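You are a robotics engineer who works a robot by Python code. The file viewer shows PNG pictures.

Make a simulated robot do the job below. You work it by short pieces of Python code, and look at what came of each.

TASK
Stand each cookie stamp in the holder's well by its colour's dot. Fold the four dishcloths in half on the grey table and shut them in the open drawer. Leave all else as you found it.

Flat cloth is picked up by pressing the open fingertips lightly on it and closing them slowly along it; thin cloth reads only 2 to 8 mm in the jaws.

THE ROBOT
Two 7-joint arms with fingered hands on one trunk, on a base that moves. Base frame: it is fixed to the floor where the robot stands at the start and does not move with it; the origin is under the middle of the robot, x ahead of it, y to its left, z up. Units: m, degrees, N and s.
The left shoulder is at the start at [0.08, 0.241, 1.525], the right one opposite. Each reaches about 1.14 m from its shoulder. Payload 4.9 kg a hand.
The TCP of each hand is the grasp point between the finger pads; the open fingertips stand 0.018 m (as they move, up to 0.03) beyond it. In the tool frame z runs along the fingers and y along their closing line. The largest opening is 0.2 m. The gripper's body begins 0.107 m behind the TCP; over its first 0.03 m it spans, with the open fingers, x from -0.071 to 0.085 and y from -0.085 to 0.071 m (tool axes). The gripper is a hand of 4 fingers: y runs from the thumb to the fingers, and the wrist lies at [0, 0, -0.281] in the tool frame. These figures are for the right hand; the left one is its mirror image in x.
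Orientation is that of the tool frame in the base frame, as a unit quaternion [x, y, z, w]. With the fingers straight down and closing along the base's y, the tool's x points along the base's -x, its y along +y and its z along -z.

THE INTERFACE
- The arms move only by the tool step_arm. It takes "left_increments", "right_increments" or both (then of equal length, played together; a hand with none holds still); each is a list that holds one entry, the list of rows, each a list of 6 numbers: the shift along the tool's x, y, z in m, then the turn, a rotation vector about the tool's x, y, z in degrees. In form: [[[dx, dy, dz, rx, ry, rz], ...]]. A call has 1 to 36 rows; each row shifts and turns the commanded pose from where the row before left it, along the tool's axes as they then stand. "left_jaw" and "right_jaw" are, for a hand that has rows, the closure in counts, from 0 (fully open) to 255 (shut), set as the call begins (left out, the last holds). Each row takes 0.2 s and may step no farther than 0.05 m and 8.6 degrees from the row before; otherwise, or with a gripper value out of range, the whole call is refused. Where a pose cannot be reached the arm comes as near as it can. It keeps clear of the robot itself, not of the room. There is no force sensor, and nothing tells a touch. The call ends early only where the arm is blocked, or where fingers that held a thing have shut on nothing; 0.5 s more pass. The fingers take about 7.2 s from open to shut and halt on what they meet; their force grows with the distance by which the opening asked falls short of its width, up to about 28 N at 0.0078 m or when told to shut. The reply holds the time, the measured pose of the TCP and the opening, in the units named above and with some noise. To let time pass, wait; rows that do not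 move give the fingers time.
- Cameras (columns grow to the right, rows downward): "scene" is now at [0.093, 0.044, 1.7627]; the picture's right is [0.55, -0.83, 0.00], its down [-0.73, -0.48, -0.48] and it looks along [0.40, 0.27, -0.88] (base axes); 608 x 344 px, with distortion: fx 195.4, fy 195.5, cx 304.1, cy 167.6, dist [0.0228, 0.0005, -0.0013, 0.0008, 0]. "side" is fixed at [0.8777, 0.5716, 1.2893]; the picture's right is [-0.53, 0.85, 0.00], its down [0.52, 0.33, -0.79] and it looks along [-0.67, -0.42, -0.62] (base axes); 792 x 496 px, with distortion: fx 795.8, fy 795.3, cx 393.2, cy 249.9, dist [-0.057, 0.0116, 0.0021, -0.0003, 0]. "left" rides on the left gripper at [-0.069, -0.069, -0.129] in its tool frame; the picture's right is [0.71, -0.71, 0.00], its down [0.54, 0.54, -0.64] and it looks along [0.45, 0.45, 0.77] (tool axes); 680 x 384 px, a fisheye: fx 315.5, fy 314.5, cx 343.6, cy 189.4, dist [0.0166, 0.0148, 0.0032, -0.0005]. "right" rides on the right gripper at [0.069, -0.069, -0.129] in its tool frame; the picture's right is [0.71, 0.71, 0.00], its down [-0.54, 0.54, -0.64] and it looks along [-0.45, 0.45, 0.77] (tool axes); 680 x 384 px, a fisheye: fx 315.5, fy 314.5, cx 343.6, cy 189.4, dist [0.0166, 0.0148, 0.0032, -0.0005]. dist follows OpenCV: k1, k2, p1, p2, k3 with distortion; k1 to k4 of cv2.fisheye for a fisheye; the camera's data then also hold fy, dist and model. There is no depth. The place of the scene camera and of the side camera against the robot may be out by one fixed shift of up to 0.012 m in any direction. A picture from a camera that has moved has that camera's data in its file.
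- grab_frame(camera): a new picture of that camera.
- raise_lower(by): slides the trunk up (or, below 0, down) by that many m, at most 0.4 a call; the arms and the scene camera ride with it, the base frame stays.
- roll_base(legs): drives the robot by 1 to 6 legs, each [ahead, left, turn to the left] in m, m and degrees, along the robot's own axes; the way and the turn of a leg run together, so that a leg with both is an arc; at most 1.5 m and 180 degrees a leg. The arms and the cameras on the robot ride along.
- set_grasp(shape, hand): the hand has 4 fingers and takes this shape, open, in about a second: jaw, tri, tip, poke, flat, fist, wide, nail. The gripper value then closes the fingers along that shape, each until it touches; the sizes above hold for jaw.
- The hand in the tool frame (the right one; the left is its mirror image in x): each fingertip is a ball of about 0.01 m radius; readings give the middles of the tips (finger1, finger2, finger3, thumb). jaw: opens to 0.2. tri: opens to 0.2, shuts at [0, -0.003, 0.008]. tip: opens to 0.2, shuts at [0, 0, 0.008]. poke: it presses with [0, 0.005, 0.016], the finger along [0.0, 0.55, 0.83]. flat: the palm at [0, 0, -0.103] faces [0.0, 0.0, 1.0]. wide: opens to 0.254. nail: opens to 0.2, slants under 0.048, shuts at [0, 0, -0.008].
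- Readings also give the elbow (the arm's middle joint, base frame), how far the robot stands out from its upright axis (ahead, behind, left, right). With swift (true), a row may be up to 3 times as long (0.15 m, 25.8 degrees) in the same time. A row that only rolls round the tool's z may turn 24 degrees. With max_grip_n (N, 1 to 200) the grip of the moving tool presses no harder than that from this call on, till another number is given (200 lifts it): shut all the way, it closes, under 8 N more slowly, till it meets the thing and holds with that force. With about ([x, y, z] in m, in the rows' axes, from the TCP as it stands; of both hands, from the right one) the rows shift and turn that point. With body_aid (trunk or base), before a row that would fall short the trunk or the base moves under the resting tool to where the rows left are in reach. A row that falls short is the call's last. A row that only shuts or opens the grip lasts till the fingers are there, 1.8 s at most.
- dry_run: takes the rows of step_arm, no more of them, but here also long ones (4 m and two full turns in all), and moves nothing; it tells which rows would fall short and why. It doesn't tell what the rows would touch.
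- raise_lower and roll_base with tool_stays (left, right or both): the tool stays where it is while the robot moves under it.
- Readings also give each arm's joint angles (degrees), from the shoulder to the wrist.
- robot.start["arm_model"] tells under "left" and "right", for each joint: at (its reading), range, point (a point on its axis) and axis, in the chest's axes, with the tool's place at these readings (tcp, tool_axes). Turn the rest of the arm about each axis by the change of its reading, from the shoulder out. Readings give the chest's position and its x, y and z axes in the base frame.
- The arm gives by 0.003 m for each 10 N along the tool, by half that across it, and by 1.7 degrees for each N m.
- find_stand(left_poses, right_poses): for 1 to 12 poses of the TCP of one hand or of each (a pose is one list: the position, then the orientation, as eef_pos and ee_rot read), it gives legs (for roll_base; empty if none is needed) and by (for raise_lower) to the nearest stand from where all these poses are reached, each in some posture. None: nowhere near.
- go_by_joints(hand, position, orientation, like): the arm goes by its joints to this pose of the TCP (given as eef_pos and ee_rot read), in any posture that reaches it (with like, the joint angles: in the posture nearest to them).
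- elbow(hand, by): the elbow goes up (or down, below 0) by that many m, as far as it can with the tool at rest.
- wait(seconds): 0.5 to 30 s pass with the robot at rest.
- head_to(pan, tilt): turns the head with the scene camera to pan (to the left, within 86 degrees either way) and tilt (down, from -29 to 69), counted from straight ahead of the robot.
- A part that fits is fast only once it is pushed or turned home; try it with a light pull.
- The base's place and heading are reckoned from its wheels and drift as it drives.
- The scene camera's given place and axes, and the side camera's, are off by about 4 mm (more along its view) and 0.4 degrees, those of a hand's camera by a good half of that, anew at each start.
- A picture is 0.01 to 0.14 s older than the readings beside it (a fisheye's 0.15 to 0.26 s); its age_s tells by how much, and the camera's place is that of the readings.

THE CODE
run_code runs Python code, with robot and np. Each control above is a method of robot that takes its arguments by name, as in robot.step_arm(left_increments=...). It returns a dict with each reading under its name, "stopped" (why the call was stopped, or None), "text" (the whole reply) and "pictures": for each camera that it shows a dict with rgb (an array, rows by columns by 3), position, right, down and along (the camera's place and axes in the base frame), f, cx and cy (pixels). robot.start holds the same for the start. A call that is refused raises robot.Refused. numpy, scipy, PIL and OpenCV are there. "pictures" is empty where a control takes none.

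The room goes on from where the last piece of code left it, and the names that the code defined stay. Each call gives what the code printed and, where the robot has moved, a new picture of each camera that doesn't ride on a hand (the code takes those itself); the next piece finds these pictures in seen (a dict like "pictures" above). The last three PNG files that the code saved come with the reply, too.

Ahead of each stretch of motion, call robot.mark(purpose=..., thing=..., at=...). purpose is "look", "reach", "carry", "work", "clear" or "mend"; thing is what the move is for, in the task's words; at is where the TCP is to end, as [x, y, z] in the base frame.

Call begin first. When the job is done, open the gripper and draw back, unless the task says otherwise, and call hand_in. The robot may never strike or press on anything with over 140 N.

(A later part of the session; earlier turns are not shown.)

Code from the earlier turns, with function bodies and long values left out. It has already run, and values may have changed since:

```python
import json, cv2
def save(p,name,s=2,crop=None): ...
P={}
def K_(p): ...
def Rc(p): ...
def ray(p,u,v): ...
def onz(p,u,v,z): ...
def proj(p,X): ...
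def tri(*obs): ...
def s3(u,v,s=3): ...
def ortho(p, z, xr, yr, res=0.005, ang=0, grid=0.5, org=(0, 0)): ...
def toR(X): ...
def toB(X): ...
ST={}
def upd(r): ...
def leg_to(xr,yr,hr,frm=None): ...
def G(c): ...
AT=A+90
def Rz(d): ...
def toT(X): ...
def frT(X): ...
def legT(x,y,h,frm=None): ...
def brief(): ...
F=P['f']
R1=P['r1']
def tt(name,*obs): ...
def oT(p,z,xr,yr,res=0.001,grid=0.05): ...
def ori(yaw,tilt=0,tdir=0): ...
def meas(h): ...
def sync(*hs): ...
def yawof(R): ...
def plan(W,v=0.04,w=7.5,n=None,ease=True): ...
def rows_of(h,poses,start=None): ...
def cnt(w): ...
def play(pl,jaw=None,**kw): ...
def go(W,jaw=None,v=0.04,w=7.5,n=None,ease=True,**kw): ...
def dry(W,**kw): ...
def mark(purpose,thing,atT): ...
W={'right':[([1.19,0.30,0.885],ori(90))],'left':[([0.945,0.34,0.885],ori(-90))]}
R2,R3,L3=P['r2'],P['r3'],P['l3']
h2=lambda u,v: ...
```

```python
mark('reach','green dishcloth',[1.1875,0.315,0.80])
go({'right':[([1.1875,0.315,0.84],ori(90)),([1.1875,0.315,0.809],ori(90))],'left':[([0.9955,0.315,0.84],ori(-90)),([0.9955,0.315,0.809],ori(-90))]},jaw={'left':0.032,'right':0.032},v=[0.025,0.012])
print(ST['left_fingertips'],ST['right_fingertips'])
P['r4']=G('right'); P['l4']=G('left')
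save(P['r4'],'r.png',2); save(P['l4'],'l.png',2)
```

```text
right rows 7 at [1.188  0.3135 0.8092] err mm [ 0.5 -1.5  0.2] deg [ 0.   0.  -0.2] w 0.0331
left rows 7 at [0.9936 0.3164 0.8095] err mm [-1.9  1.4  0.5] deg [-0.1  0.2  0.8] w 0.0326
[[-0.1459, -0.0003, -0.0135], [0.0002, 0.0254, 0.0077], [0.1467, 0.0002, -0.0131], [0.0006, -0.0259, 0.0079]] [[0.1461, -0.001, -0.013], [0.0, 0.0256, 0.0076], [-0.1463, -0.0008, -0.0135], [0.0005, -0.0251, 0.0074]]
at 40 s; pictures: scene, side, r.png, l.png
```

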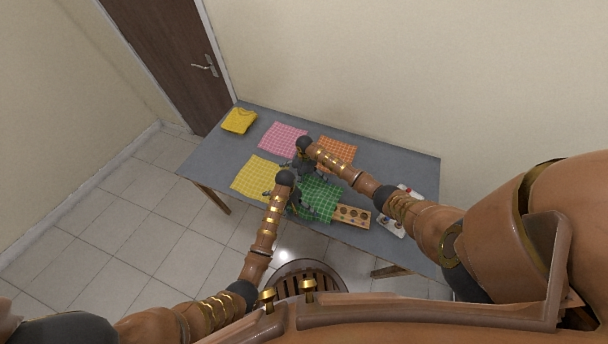

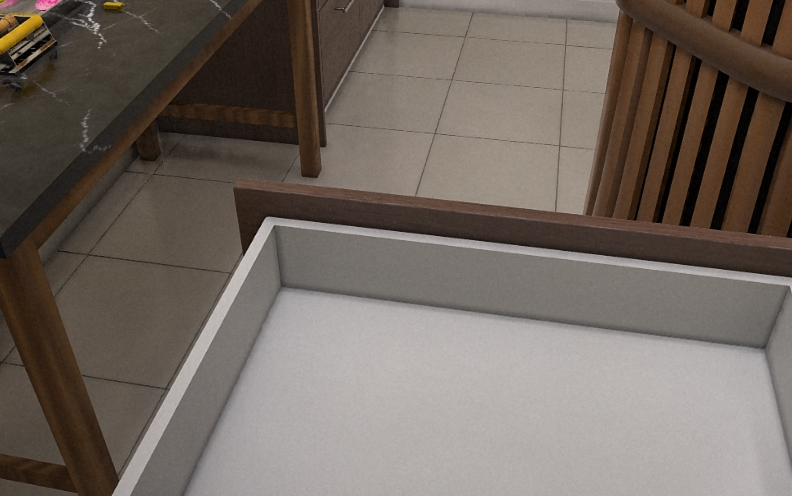

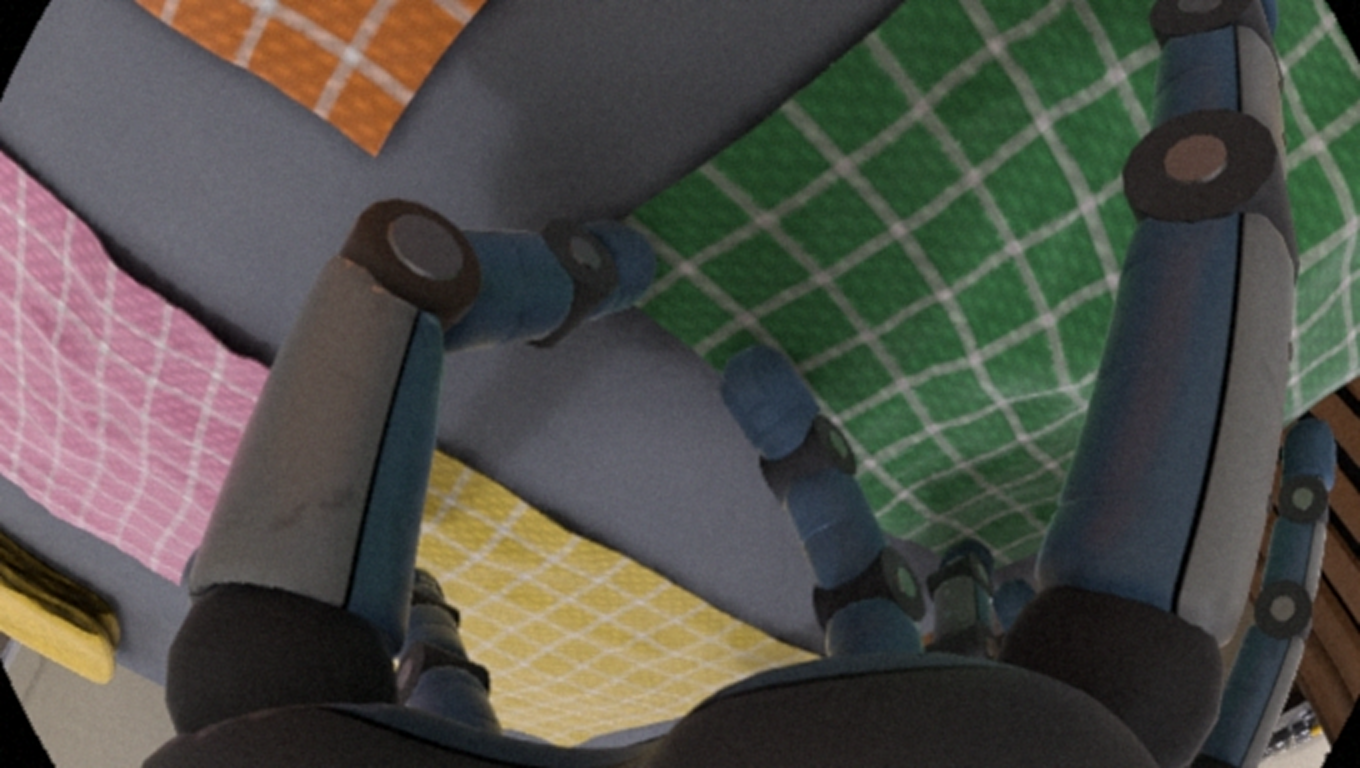

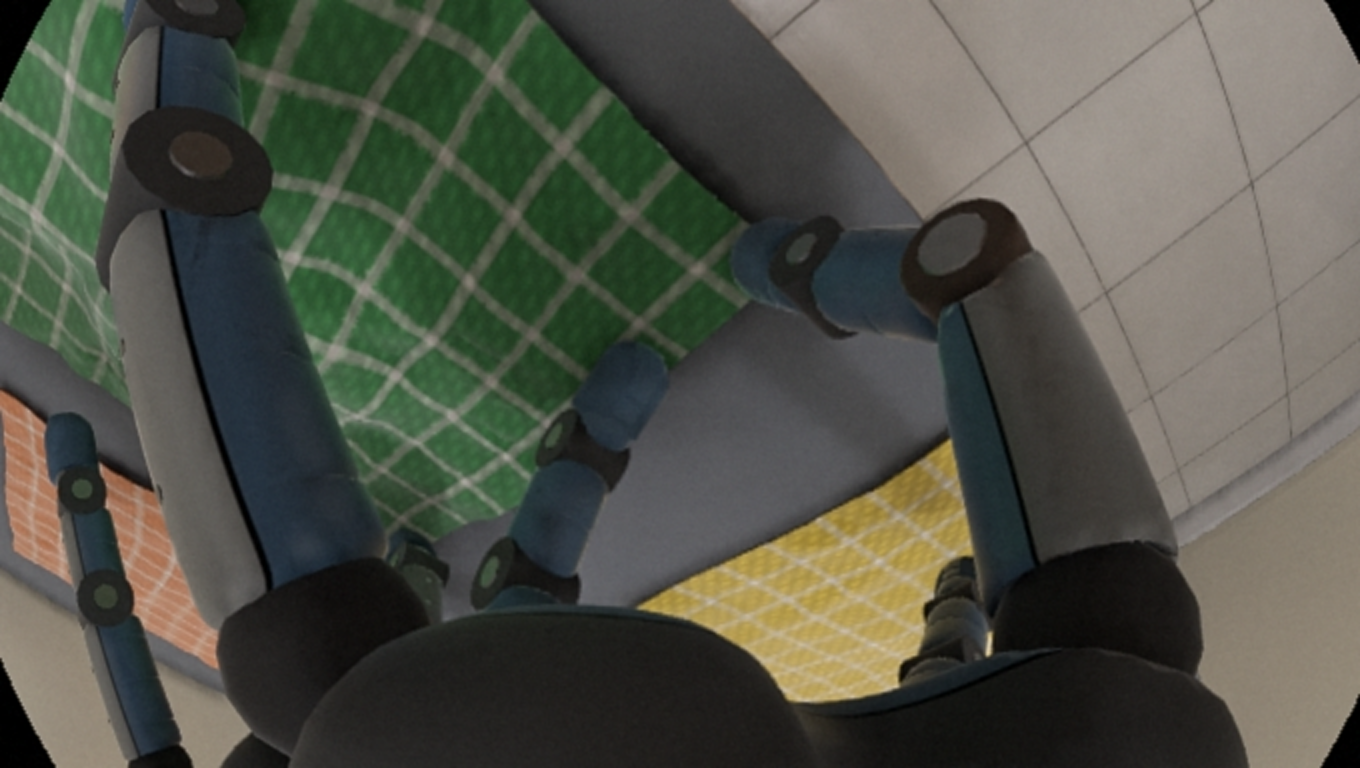

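```python
R4,L4=P['r4'],P['l4']
tt('a',(R3,*h2(663,200)),(R4,*h2(687,267)))
tt('b',(R3,*h2(719,161)),(R4,*h2(766,218)))
tt('c',(R3,*h2(707,236)),(R4,*h2(745,320)))
tt('o',(R3,*h2(444,118)),(R4,*h2(377,157)))
tt('o2',(R3,*h2(427,47)),(R4,*h2(351,55)))
tt('la',(L3,*h2(557,218)),(L4,*h2(700,266)))
tt('lb',(L3,*h2(514,181)),(L4,*h2(627,214)))
tt('lc',(L3,*h2(520,259)),(L4,*h2(638,322)))
tt('ld',(L3,*h2(476,226)),(L4,*h2(573,271)))
def zscan(pa,pb,c,half=0.025,zs=np.arange(0.76,0.82,0.001),res=0.0007):
    sc=[]
    for z in zs:
        a_,b_=[cv2.cvtColor(ortho(p,z,(c[0]-half,c[0]+half),(c[1]-half,c[1]+half),res,AT,0),cv2.COLOR_RGB2GRAY).astype(np.float32) for p in (pa,pb)]
        a_-=cv2.GaussianBlur(a_,(0,0),8); b_-=cv2.GaussianBlur(b_,(0,0),8)
        sc.append((a_*b_).sum()/np.sqrt((a_**2).sum()*(b_**2).sum()+1e-9))
    i=int(np.argmax(sc)); return round(float(zs[i]),4),round(float(sc[i]),2)
for c in [(1.18,0.28),(1.18,0.24),(1.14,0.28),(1.12,0.25)]: print(c,zscan(R3,R4,c))
for c in [(1.0,0.28),(1.03,0.28),(1.0,0.24),(1.06,0.29)]: print(c,zscan(L3,L4,c))
print(zscan(R3,R4,(1.13,0.47)),zscan(L3,L4,(1.03,0.47)))
```

```text
a [1.1945 0.3098 0.7791] [0.7, 1.0]
b [1.1931 0.281  0.7862] [0.3, 0.4]
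c [1.1745 0.3057 0.7895] [0.1, 0.2]
o [1.2827 0.3419 0.78  ] [0.1, 0.1]
o2 [1.3064 0.3255 0.773 ] [0.4, 0.5]
la [0.9821 0.3096 0.7919] [1.5, 2.3]
lb [0.9895 0.2886 0.7772] [0.3, 0.5]
lc [1.0077 0.3106 0.7912] [1.3, 1.9]
ld [1.0117 0.2881 0.785 ] [1.6, 2.4]
(1.18, 0.28) (0.786, 0.92)
(1.18, 0.24) (0.789, 0.96)
(1.14, 0.28) (0.788, 0.89)
(1.12, 0.25) (0.794, 0.84)
(1.0, 0.28) (0.793, 0.88)
(1.03, 0.28) (0.796, 0.87)
(1.0, 0.24) (0.797, 0.76)
(1.06, 0.29) (0.794, 0.87)
(0.787, 0.83) (0.784, 0.89)
at 40 s; pictures: none, as the robot has not moved
```

```python
sync()
go({'right':[([1.1875,0.314,0.800],ori(90))],'left':[([0.9955,0.314,0.800],ori(-90))]},n=3,ease=False)
print(ST['left_fingertips'],ST['right_fingertips'])
P['r5']=G('right'); P['l5']=G('left')
def two(a,b,name='lr.png',s=1.4): save(np.hstack([a['rgb'],b['rgb']]),name,s)
two(P['l5'],P['r5'])
```

```text
right rows 3 at [1.1866 0.315  0.8001] err mm [-0.9  1.   0.1] deg [ 0.   0.  -0.2] w 0.0331
left rows 3 at [0.9949 0.314  0.8008] err mm [-0.6  0.   0.8] deg [-0.2 -0.2 -0.1] w 0.0326
[[-0.1469, -0.0019, -0.0141], [0.0002, 0.0254, 0.0077], [0.1467, 0.0002, -0.0131], [0.0006, -0.0259, 0.0079]] [[0.1461, -0.001, -0.013], [0.0, 0.0256, 0.0076], [-0.1463, -0.0008, -0.0135], [0.0005, -0.0251, 0.0074]]
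at 41 s; pictures: scene, side, lr.png
```

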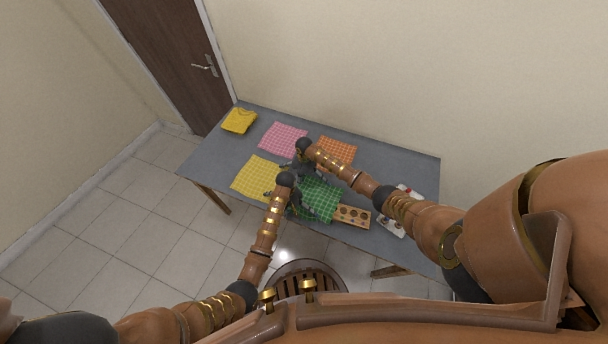

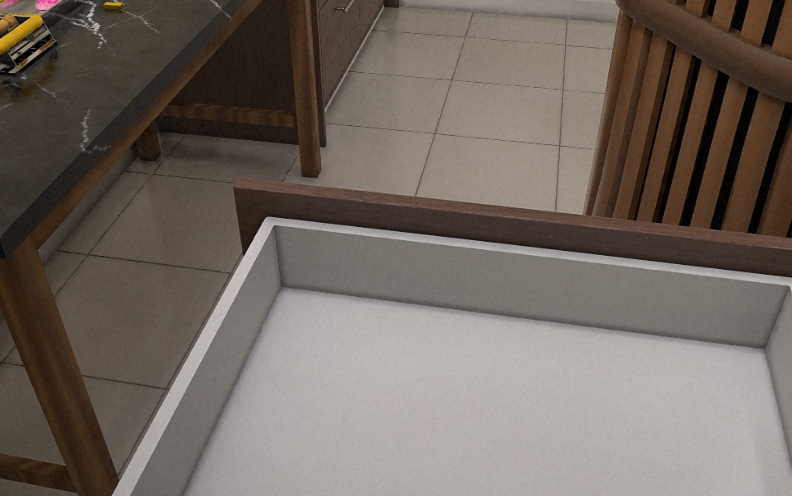

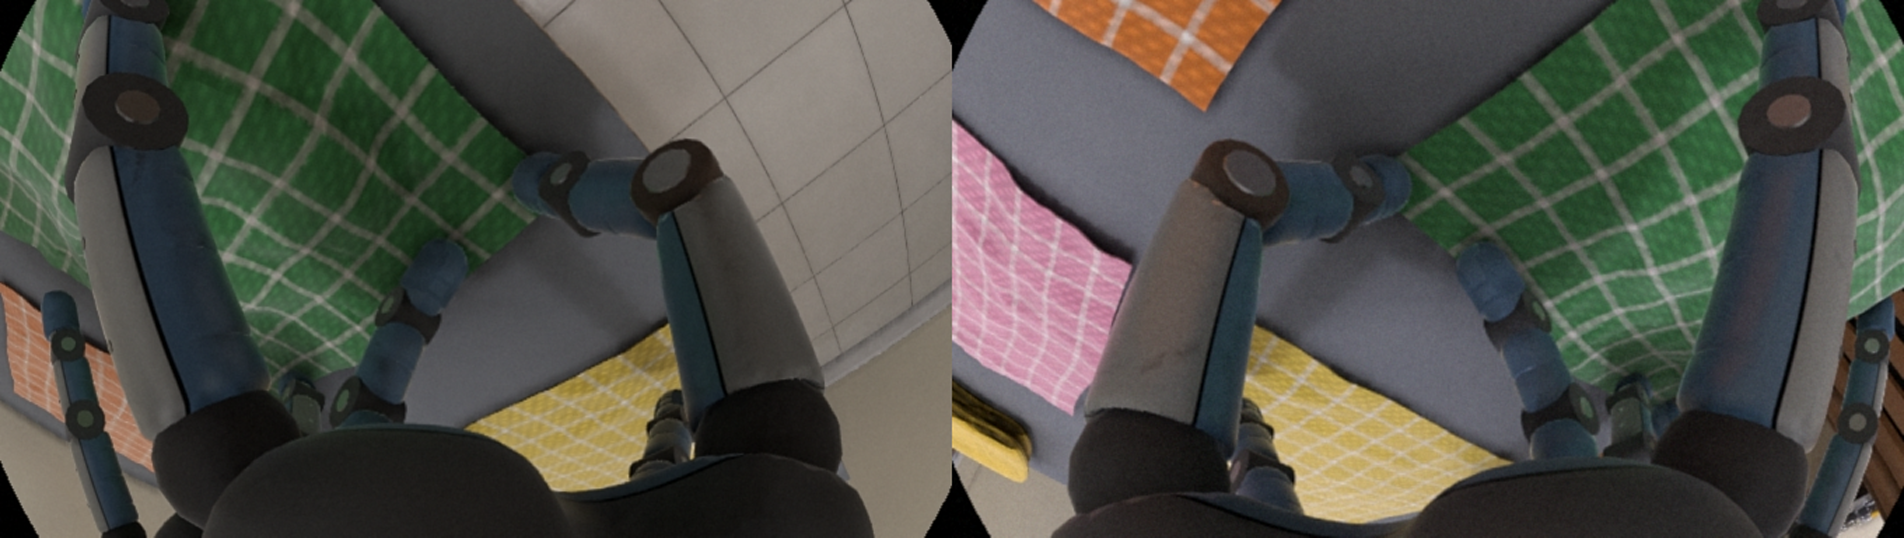

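```python
OL=ori(-90,3,90); OR=ori(90)
for z in (0.797,0.794,0.791):
    go({'right':[([1.1875,0.314,z],OR)],'left':[([0.9955,0.314,z],OL)]},n=2,ease=False)
    print(ST['left_fingertips'],ST['right_fingertips'])
    if meas('right')[0][2]-z>0.0008: break
P['r5']=G('right'); P['l5']=G('left')
two(P['l5'],P['r5'])
```

```text
right rows 2 at [1.1863 0.315  0.7994] err mm [-1.2  1.   2.4] deg [ 0.   0.2 -0.2] w 0.0336
left rows 2 at [0.9947 0.3145 0.7997] err mm [-0.8  0.5  2.7] deg [-0.1  0.1 -0.3] w 0.0331
[[-0.145, 0.0001, -0.0121], [0.0002, 0.0254, 0.0077], [0.1467, 0.0002, -0.0131], [0.0006, -0.0259, 0.0079]] [[0.1461, -0.001, -0.013], [0.0, 0.0256, 0.0076], [-0.1463, -0.0008, -0.0135], [0.0005, -0.0251, 0.0074]]
at 42 s; pictures: scene, side, lr.png
```

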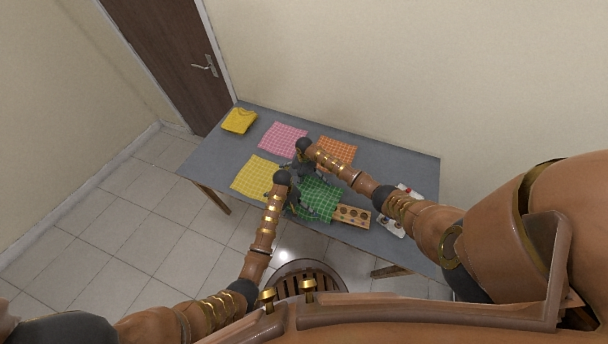

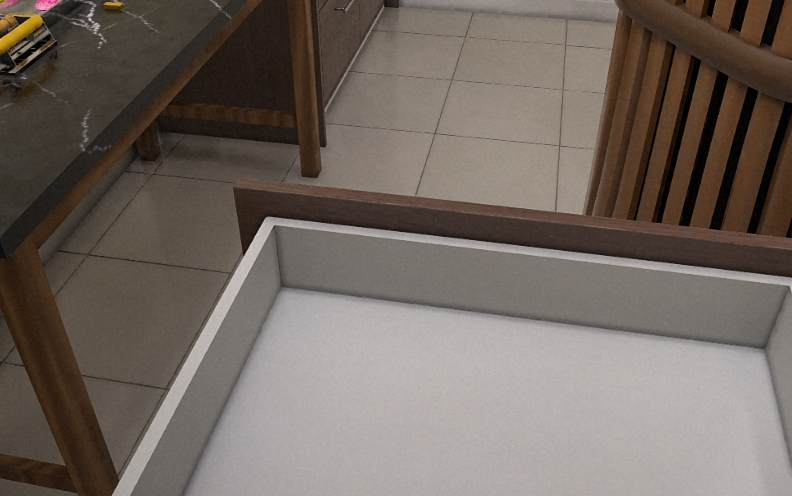

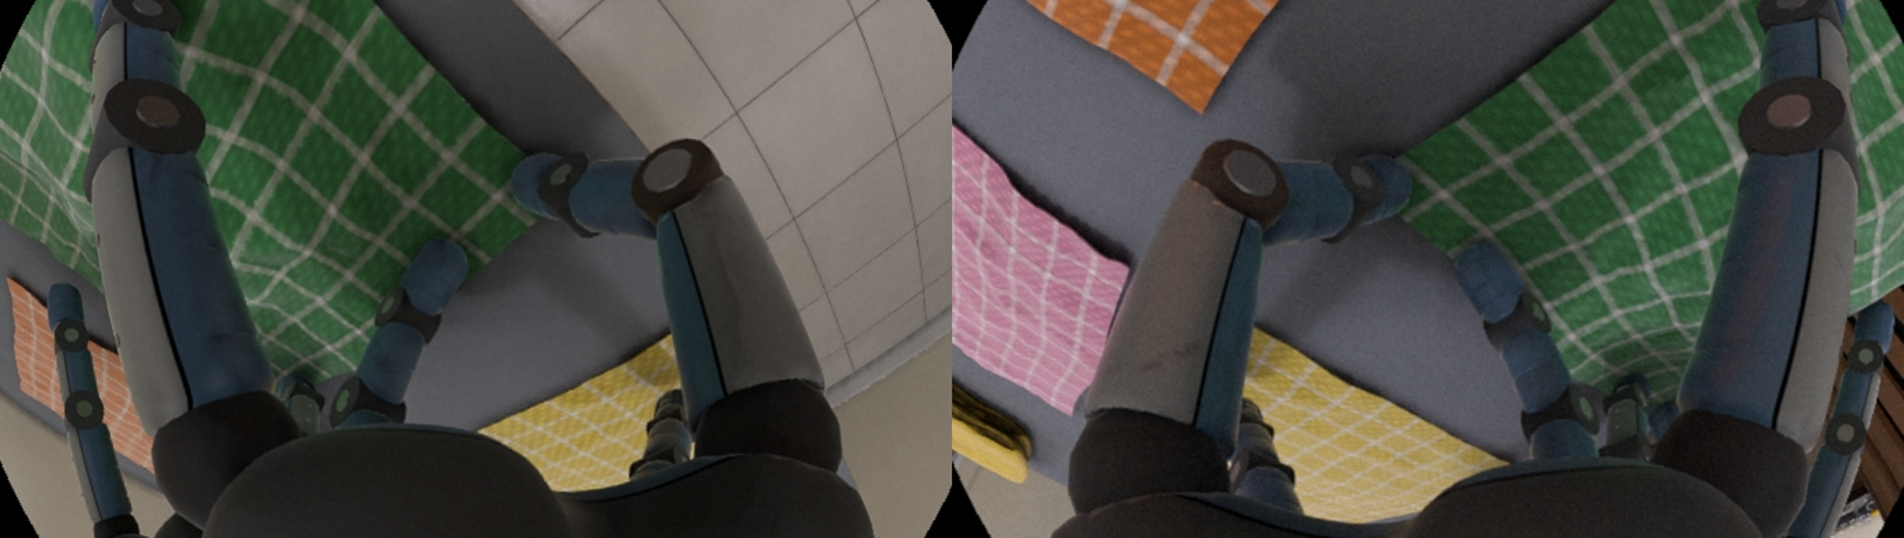

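```python
ZC=0.7998
mark('work','green dishcloth',[1.1755,0.314,0.798])
go({'right':[([1.1755,0.314,0.798],OR)],'left':[([1.0075,0.314,0.798],OL)]},n=6,ease=False,jaw={'left':0,'right':0})
print(ST['left_fingertips'],ST['right_fingertips'])
two(G('left'),G('right'))
```

```text
right rows 6 at [1.1757 0.3141 0.8001] err mm [0.2 0.1 2.1] deg [-0.  -0.2 -0.2] w 0.0091
left rows 6 at [1.009  0.3138 0.8019] err mm [ 1.5 -0.2  3.9] deg [-0.2 -0.4 -0.4] w 0.0118
[[-0.1455, -0.0006, -0.0118], [0.0008, 0.0057, 0.0101], [0.1467, 0.0002, -0.0131], [0.0008, -0.0272, 0.008]] [[0.1461, -0.001, -0.013], [-0.0002, 0.0241, 0.0078], [-0.1463, -0.0008, -0.0135], [-0.0001, -0.0048, 0.0094]]
at 45 s; pictures: scene, side, lr.png
```

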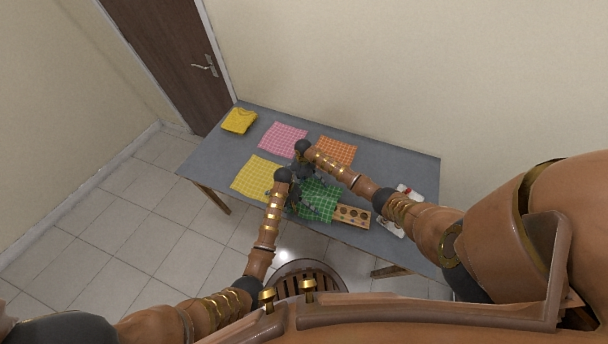

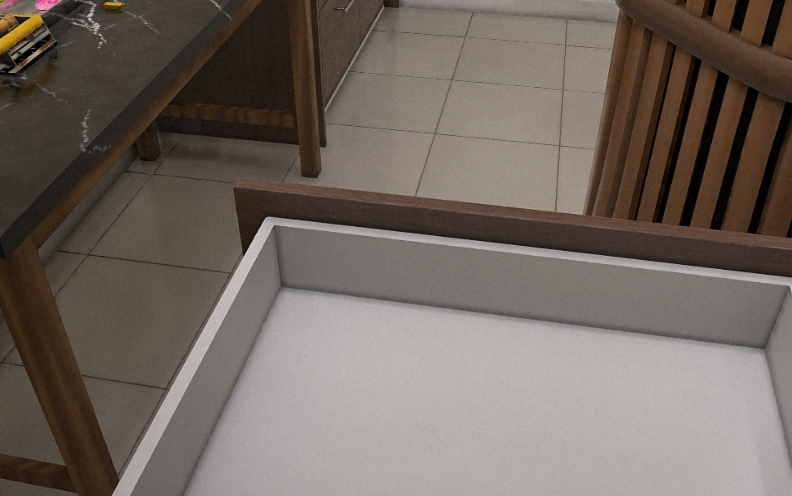

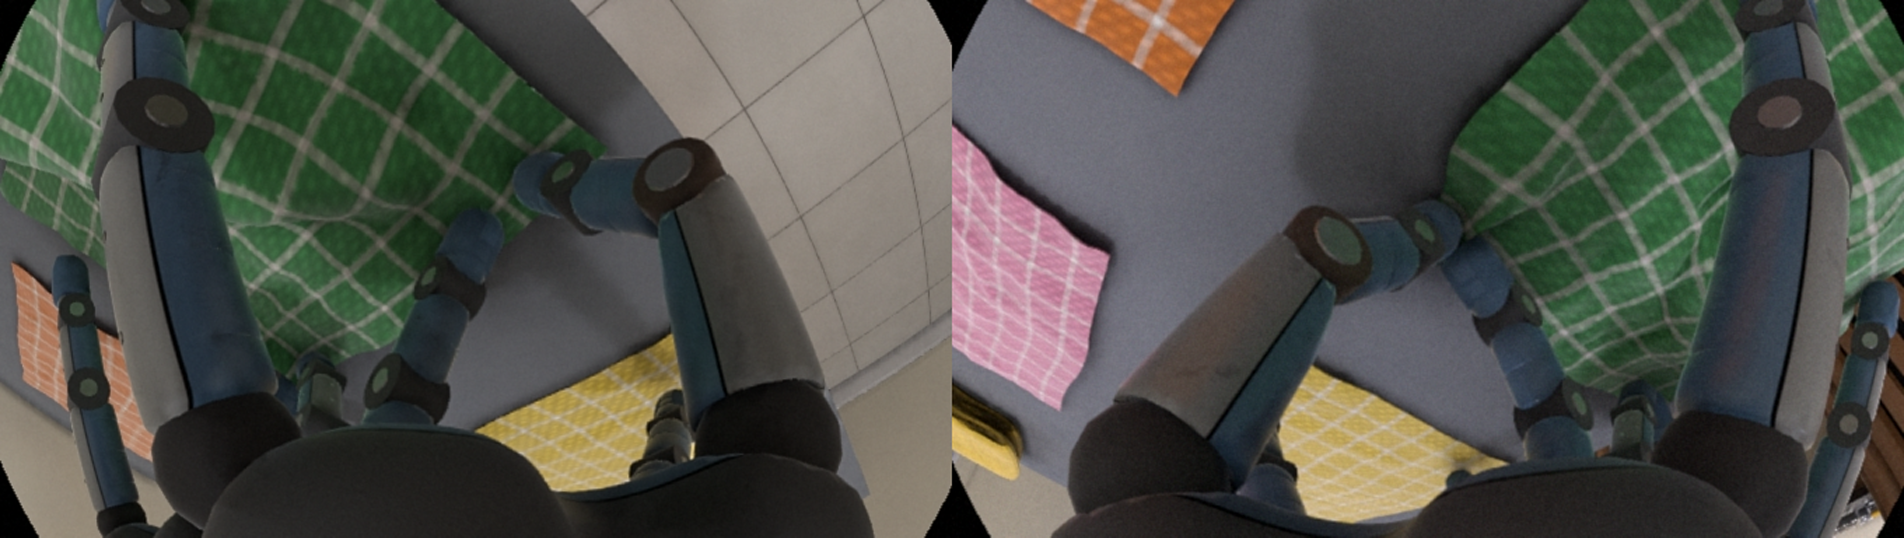

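```python
def zoom(hs=('left','right'),c=(220,50,470,260),s=3.6,name='z.png'):
    ps=[G(h) for h in hs]
    for h,p in zip(hs,ps): P['last_'+h]=p
    save(np.hstack([p['rgb'][c[1]:c[3],c[0]:c[2]] for p in ps]),name,s)
zoom()
```

```text
at 45 s; pictures: z.png
```

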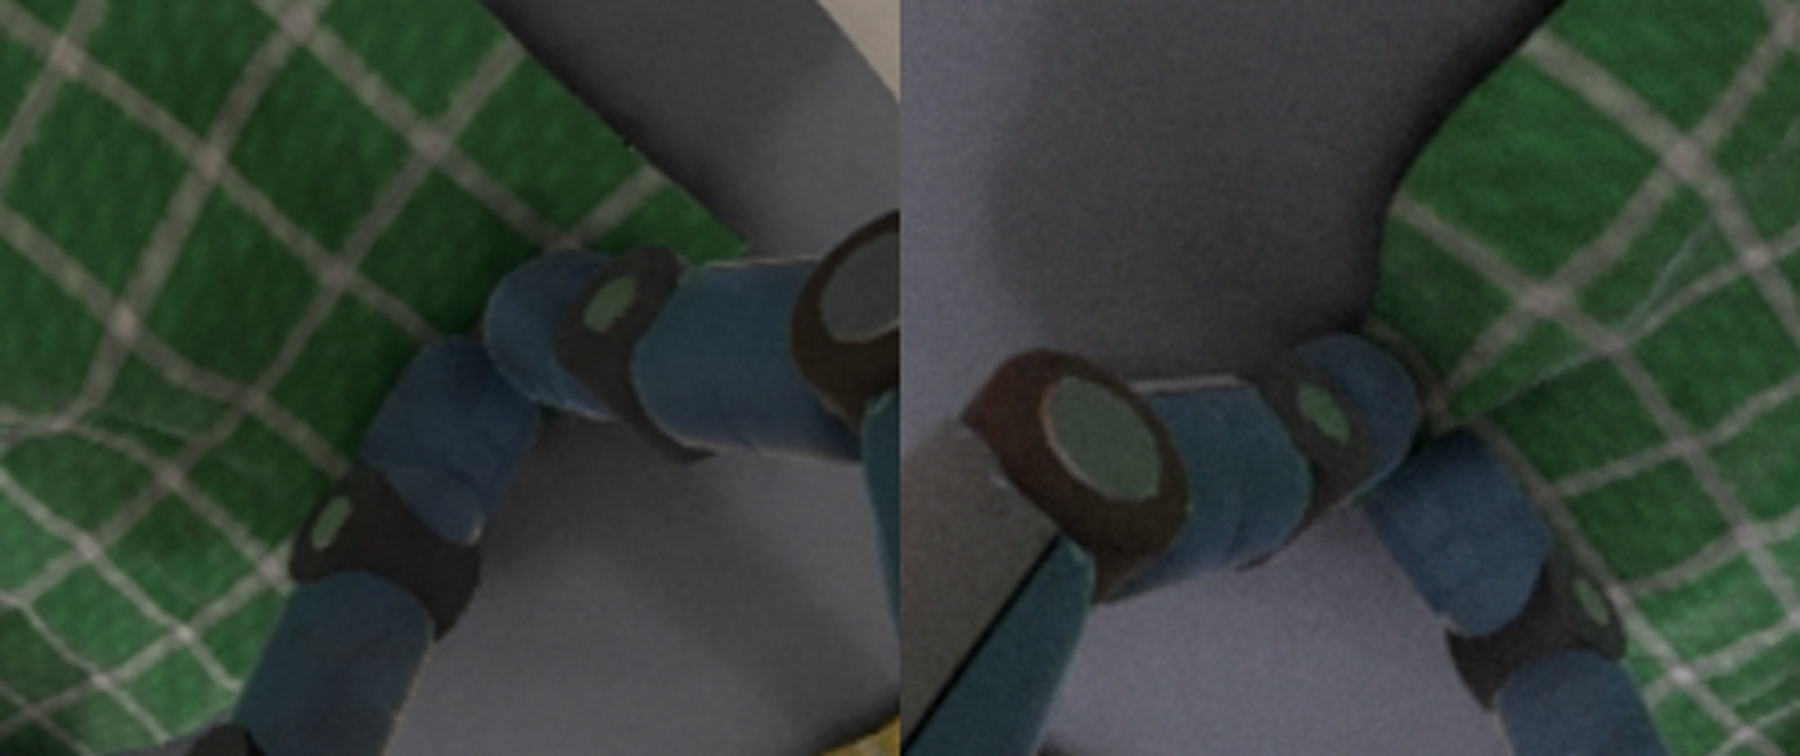

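```python
mark('work','green dishcloth',[1.1755,0.316,0.815])
try:
    go({'right':[([1.1755,0.316,0.815],OR)],'left':[([1.0075,0.316,0.815],OL)]},n=4,ease=False)
except RuntimeError: pass
print(ST['left_fingertips'],ST['right_fingertips'])
two(G('left'),G('right')); zoom()
```

```text
right rows 4 at [1.1751 0.3163 0.8156] err mm [-0.4  0.3  0.6] deg [ 0.   0.  -0.2] w 0.0084
left rows 4 at [1.0075 0.3162 0.8156] err mm [-0.   0.2  0.6] deg [ 0.2 -0.2 -0.2] w 0.0
[[-0.1257, 0.0004, 0.001], [-0.0003, -0.0008, 0.0075], [0.1241, -0.0001, 0.0024], [-0.0005, -0.014, 0.0076]] [[0.1163, -0.0001, 0.0071], [-0.0005, 0.0179, 0.0051], [-0.117, 0.0002, 0.0054], [-0.0004, -0.0005, 0.0057]]
at 47 s; pictures: scene, side, lr.png, z.png
```

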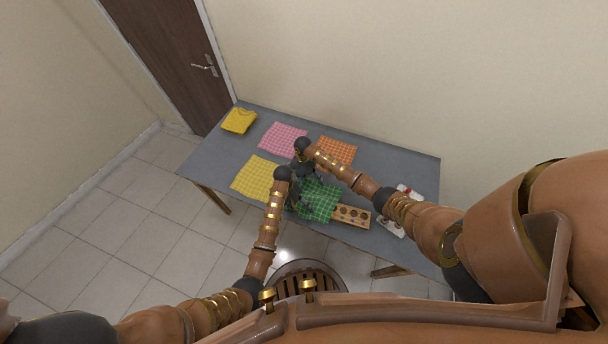

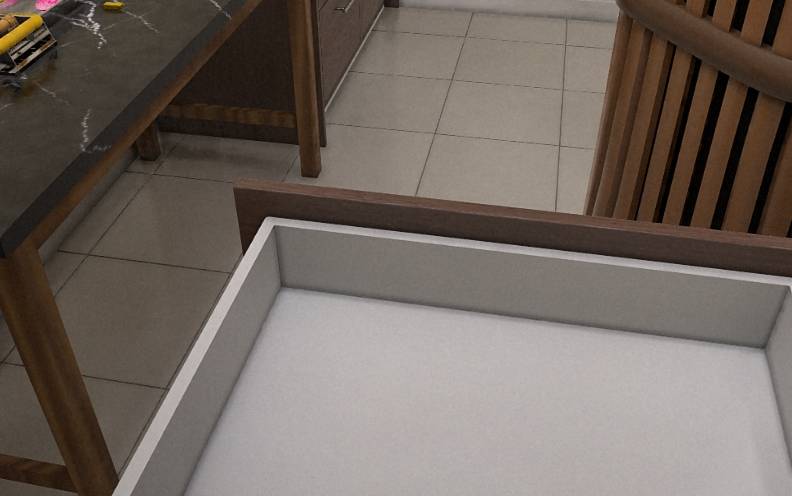

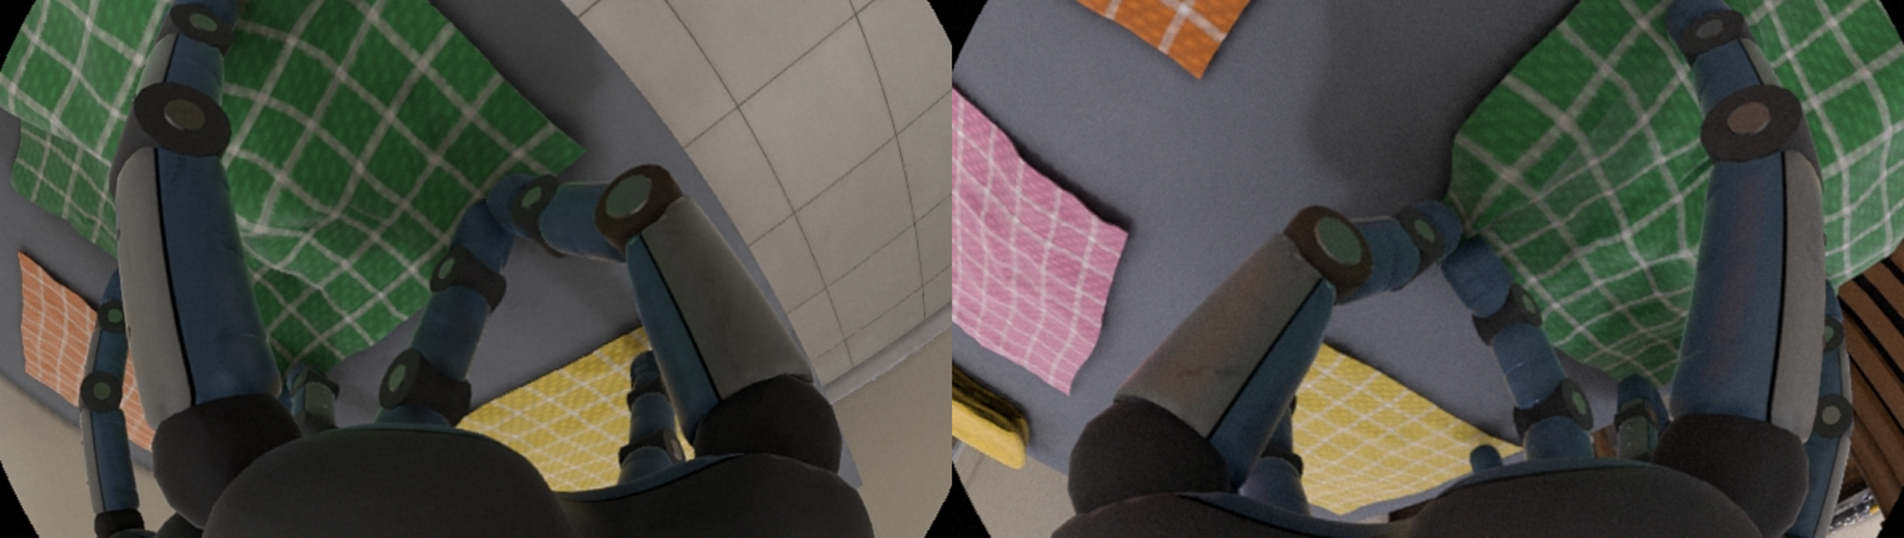

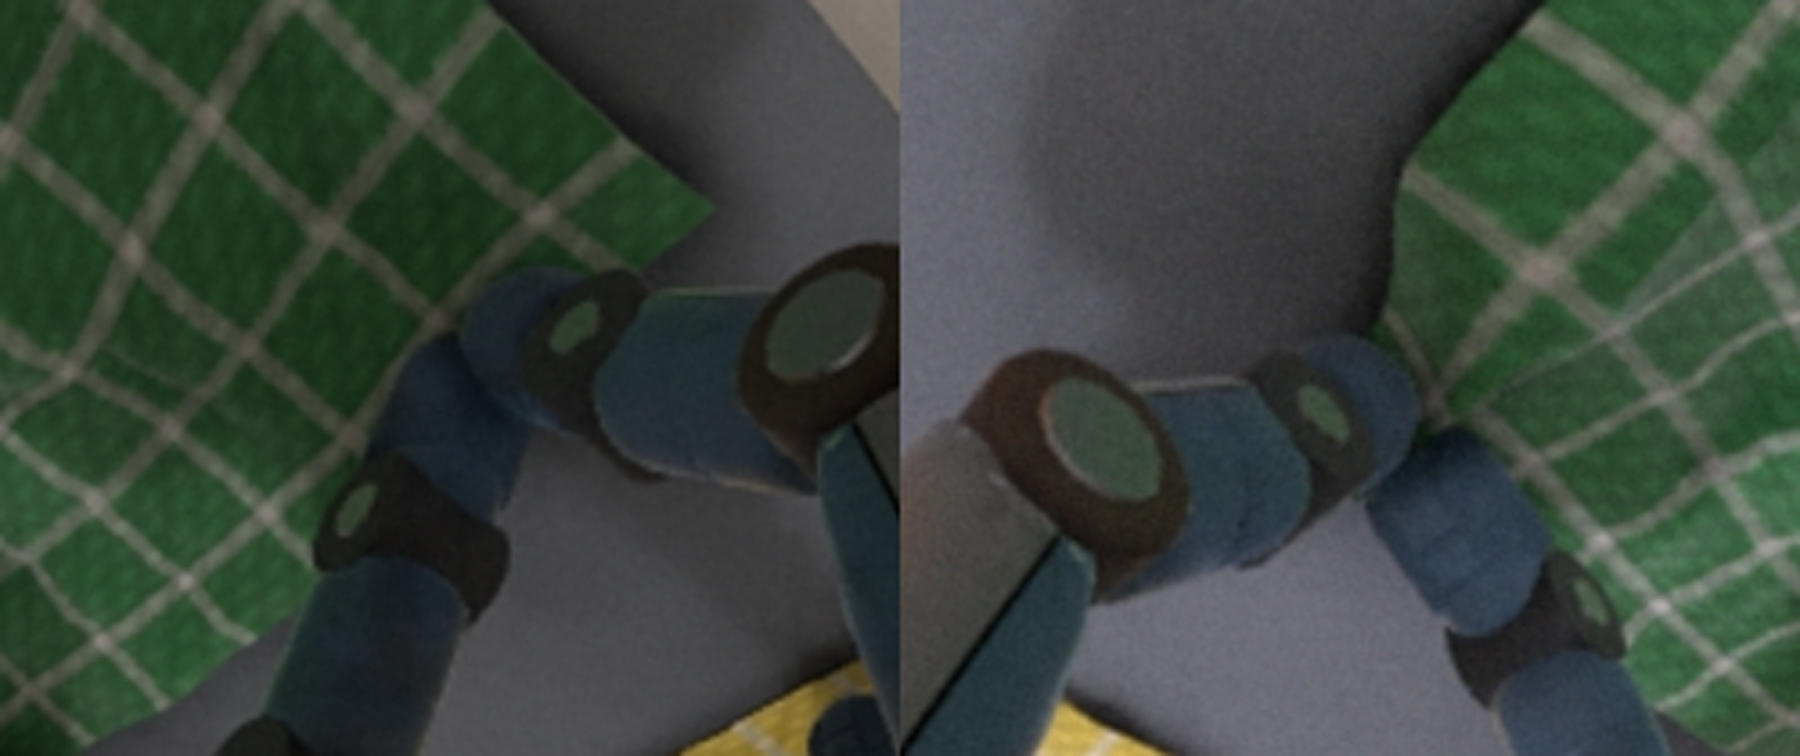

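```python
def tipsT(h):
    p,R=meas(h); return p+np.array(ST[h+'_fingertips'])@R.T
def oT(p,z,xr,yr,res=0.001,grid=0.05,pts=()):
    im=ortho(p,z,xr,yr,res,AT,grid)
    for q in pts: cv2.circle(im,(int(round((yr[1]-q[1])/res)),int(round((xr[1]-q[0])/res))),4,(255,0,0),1)
    return im
pts=list(tipsT('left'))+list(tipsT('right'))+[(0.97,0.314),(1.021,0.314)]
print(np.array(pts[:8]))
save(np.hstack([oT(p,0.785,(0.92,1.26),(0.15,0.42),0.0005,0.02,pts) for p in (P['l5'],P['last_left'],P['last_right'])]),'m0.png',1)
```

```text
[[1.0075 0.1906 0.8208]
 [1.0067 0.3155 0.8081]
 [1.0077 0.44   0.8071]
 [0.9935 0.3153 0.808 ]
 [1.1748 0.2    0.8085]
 [1.1572 0.3169 0.8105]
 [1.1753 0.4333 0.8102]
 [1.1756 0.3167 0.8099]]
at 47 s; pictures: m0.png
```

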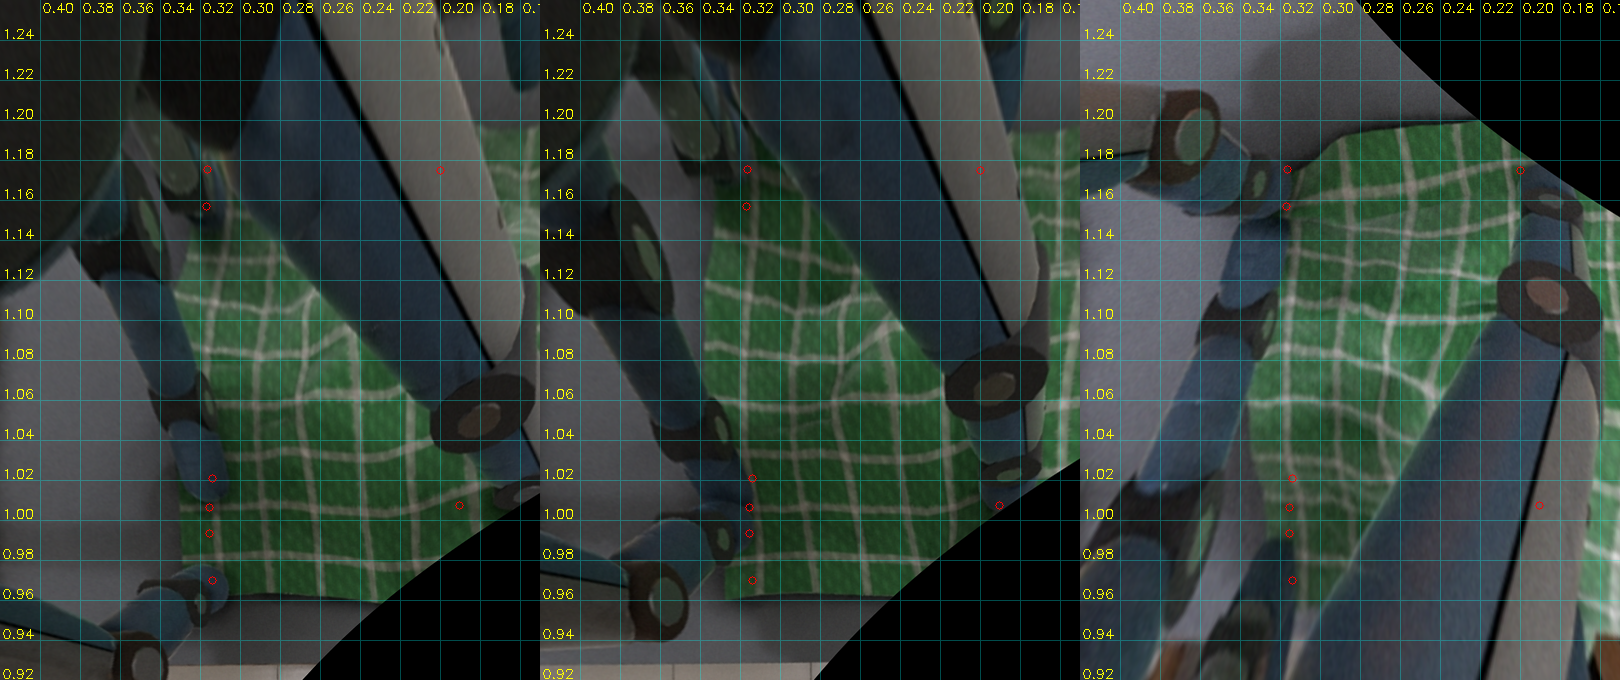

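```python
mark('mend','green dishcloth',[0.991,0.311,0.799])
go({'left':[([0.991,0.311,0.812],OL)]},n=6,ease=False,jaw={'left':0.042})
print(ST['left_fingertips'],ST['right_fingertips'],ST['right_gripper_width'])
go({'left':[([0.991,0.311,0.7992],OL)]},n=3,ease=False)
print(ST['left_fingertips'],ST['right_fingertips'],ST['right_gripper_width'])
zoom()
```

```text
left rows 6 at [0.9909 0.3118 0.8126] err mm [-0.1  0.8  0.6] deg [ 0.2 -0.2 -0. ] w 0.0418
[[-0.1461, 0.0004, -0.0136], [0.0, 0.0308, 0.0079], [0.1437, 0.0002, -0.0096], [-0.0004, -0.0316, 0.0087]] [[0.1163, -0.0001, 0.0071], [-0.0005, 0.0179, 0.0051], [-0.117, 0.0002, 0.0054], [-0.0004, -0.0005, 0.0057]] 0.0084
left rows 3 at [0.9908 0.3115 0.7998] err mm [-0.2  0.5  0.6] deg [ 0.2 -0.2 -0. ] w 0.042
[[-0.1461, 0.0004, -0.0136], [0.0, 0.0308, 0.0079], [0.1437, 0.0002, -0.0096], [-0.0004, -0.0316, 0.0087]] [[0.1163, -0.0001, 0.0071], [-0.0005, 0.0179, 0.0051], [-0.117, 0.0002, 0.0054], [-0.0004, -0.0005, 0.0057]] 0.0084
at 49 s; pictures: scene, side, z.png
```

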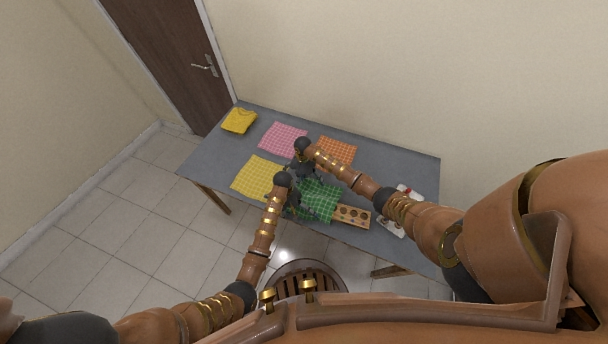

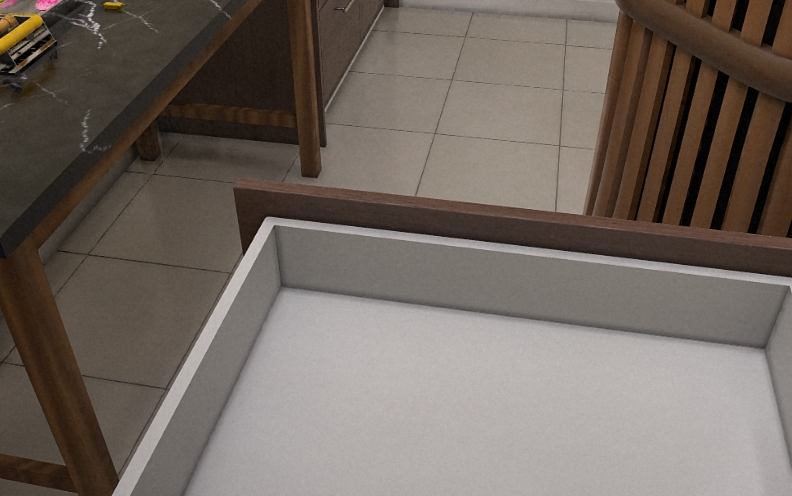

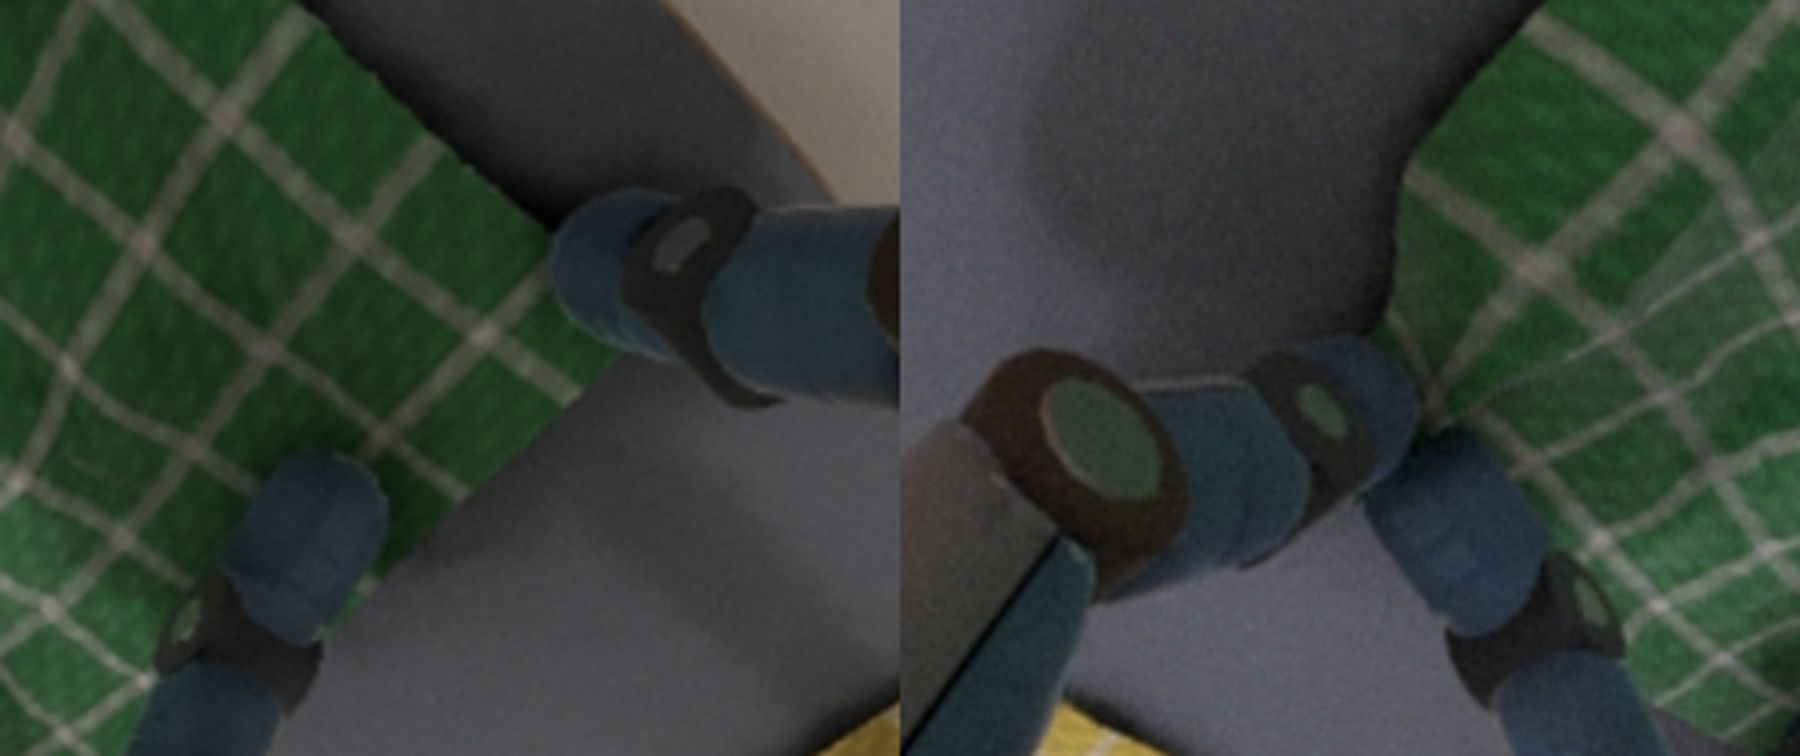

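```python
go({'left':[([0.994,0.311,0.7992],OL)]},n=4,ease=False,jaw={'left':0.018})
print(ST['left_fingertips'])
zoom()
```

```text
STOPPED: stopped in row 3 (left hand): the held thing left the tool; the commanded pose is now the measured one
time_s: 50.3
left_eef_pos: [-0.653, 0.8102, 0.8]
left_ee_rot: [-0.185, 0.982, 0.006, 0.025]
left_gripper_width: 0.0122
left_shape: tip
left_fingertips: [[-0.1423, -0.0002, -0.0109], [0.0002, 0.0127, 0.0044], [0.1438, -0.0004, -0.0109], [-0.0001, -0.0148, 0.0059]]
left_joint angles: [-85.6, 5.5, 58.7, 93.0, -1.9, -95.8, -8.2]
left_elbow: [-0.46, 0.44, 1.081]
right_eef_pos: [-0.7252, 0.9774, 0.8154]
right_ee_rot: [0.983, 0.185, 0.0, 0.0]
right_gripper_width: 0.0084
right_shape: tip
right_fingertips: [[0.1163, -0.0001, 0.0071], [-0.0005, 0.0179, 0.0051], [-0.117, 0.0002, 0.0054], [-0.0004, -0.0005, 0.0057]]
right_joint angles: [36.8, 30.7, -76.6, 80.5, 29.7, -88.4, -108.1]
right_elbow: [-0.31, 0.977, 1.145]
left joints allow a turn about the tool's z of: [160.0, -250.0]
trunk travel left (down, up): [-0.542, 0.298]
robot x, y, heading: [-0.2626, 0.52, 146.4]
stands out: [0.72, 0.3, 0.32, 0.44]
chest position: [-0.2638, 0.5266, 1.5243]
chest axes: [[-0.8325, 0.5541, -0.0034], [-0.5541, -0.8325, 0.0008], [-0.0024, 0.0025, 1.0]]
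head pan, tilt: [-12.0, 58.0]
stopped in row 3 (left hand): the held thing left the tool; the commanded pose is now the measured one
Traceback (most recent call last):
  File "code28", line 2, in <module>
    go({'left':[([0.994,0.311,0.7992],OL)]},n=4,ease=False,jaw={'left':0.018})
    ~~^^^^^^^^^^^^^^^^^^^^^^^^^^^^^^^^^^^^^^^^^^^^^^^^^^^^^^^^^^^^^^^^^^^^^^^^
  File "code14", line 58, in go
    def go(W,jaw=None,v=0.04,w=7.5,n=None,ease=True,**kw): return play(plan(W,v,w,n,ease),jaw,**kw)
                                                                  ~~~~^^^^^^^^^^^^^^^^^^^^^^^^^^^^^
  File "code14", line 54, in play
    print(r['text']); sync(*pl); raise RuntimeError('stopped')
                                 ^^^^^^^^^^^^^^^^^^^^^^^^^^^^^
RuntimeError: stopped
at 51 s; pictures: scene, side
```

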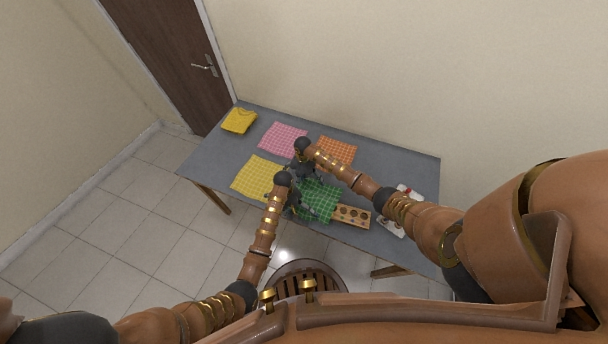

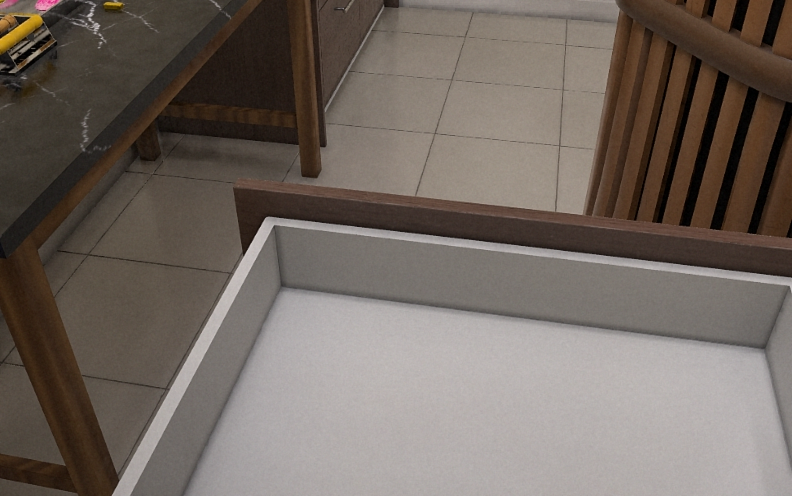

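```python
zoom()
```

```text
at 51 s; pictures: z.png
```

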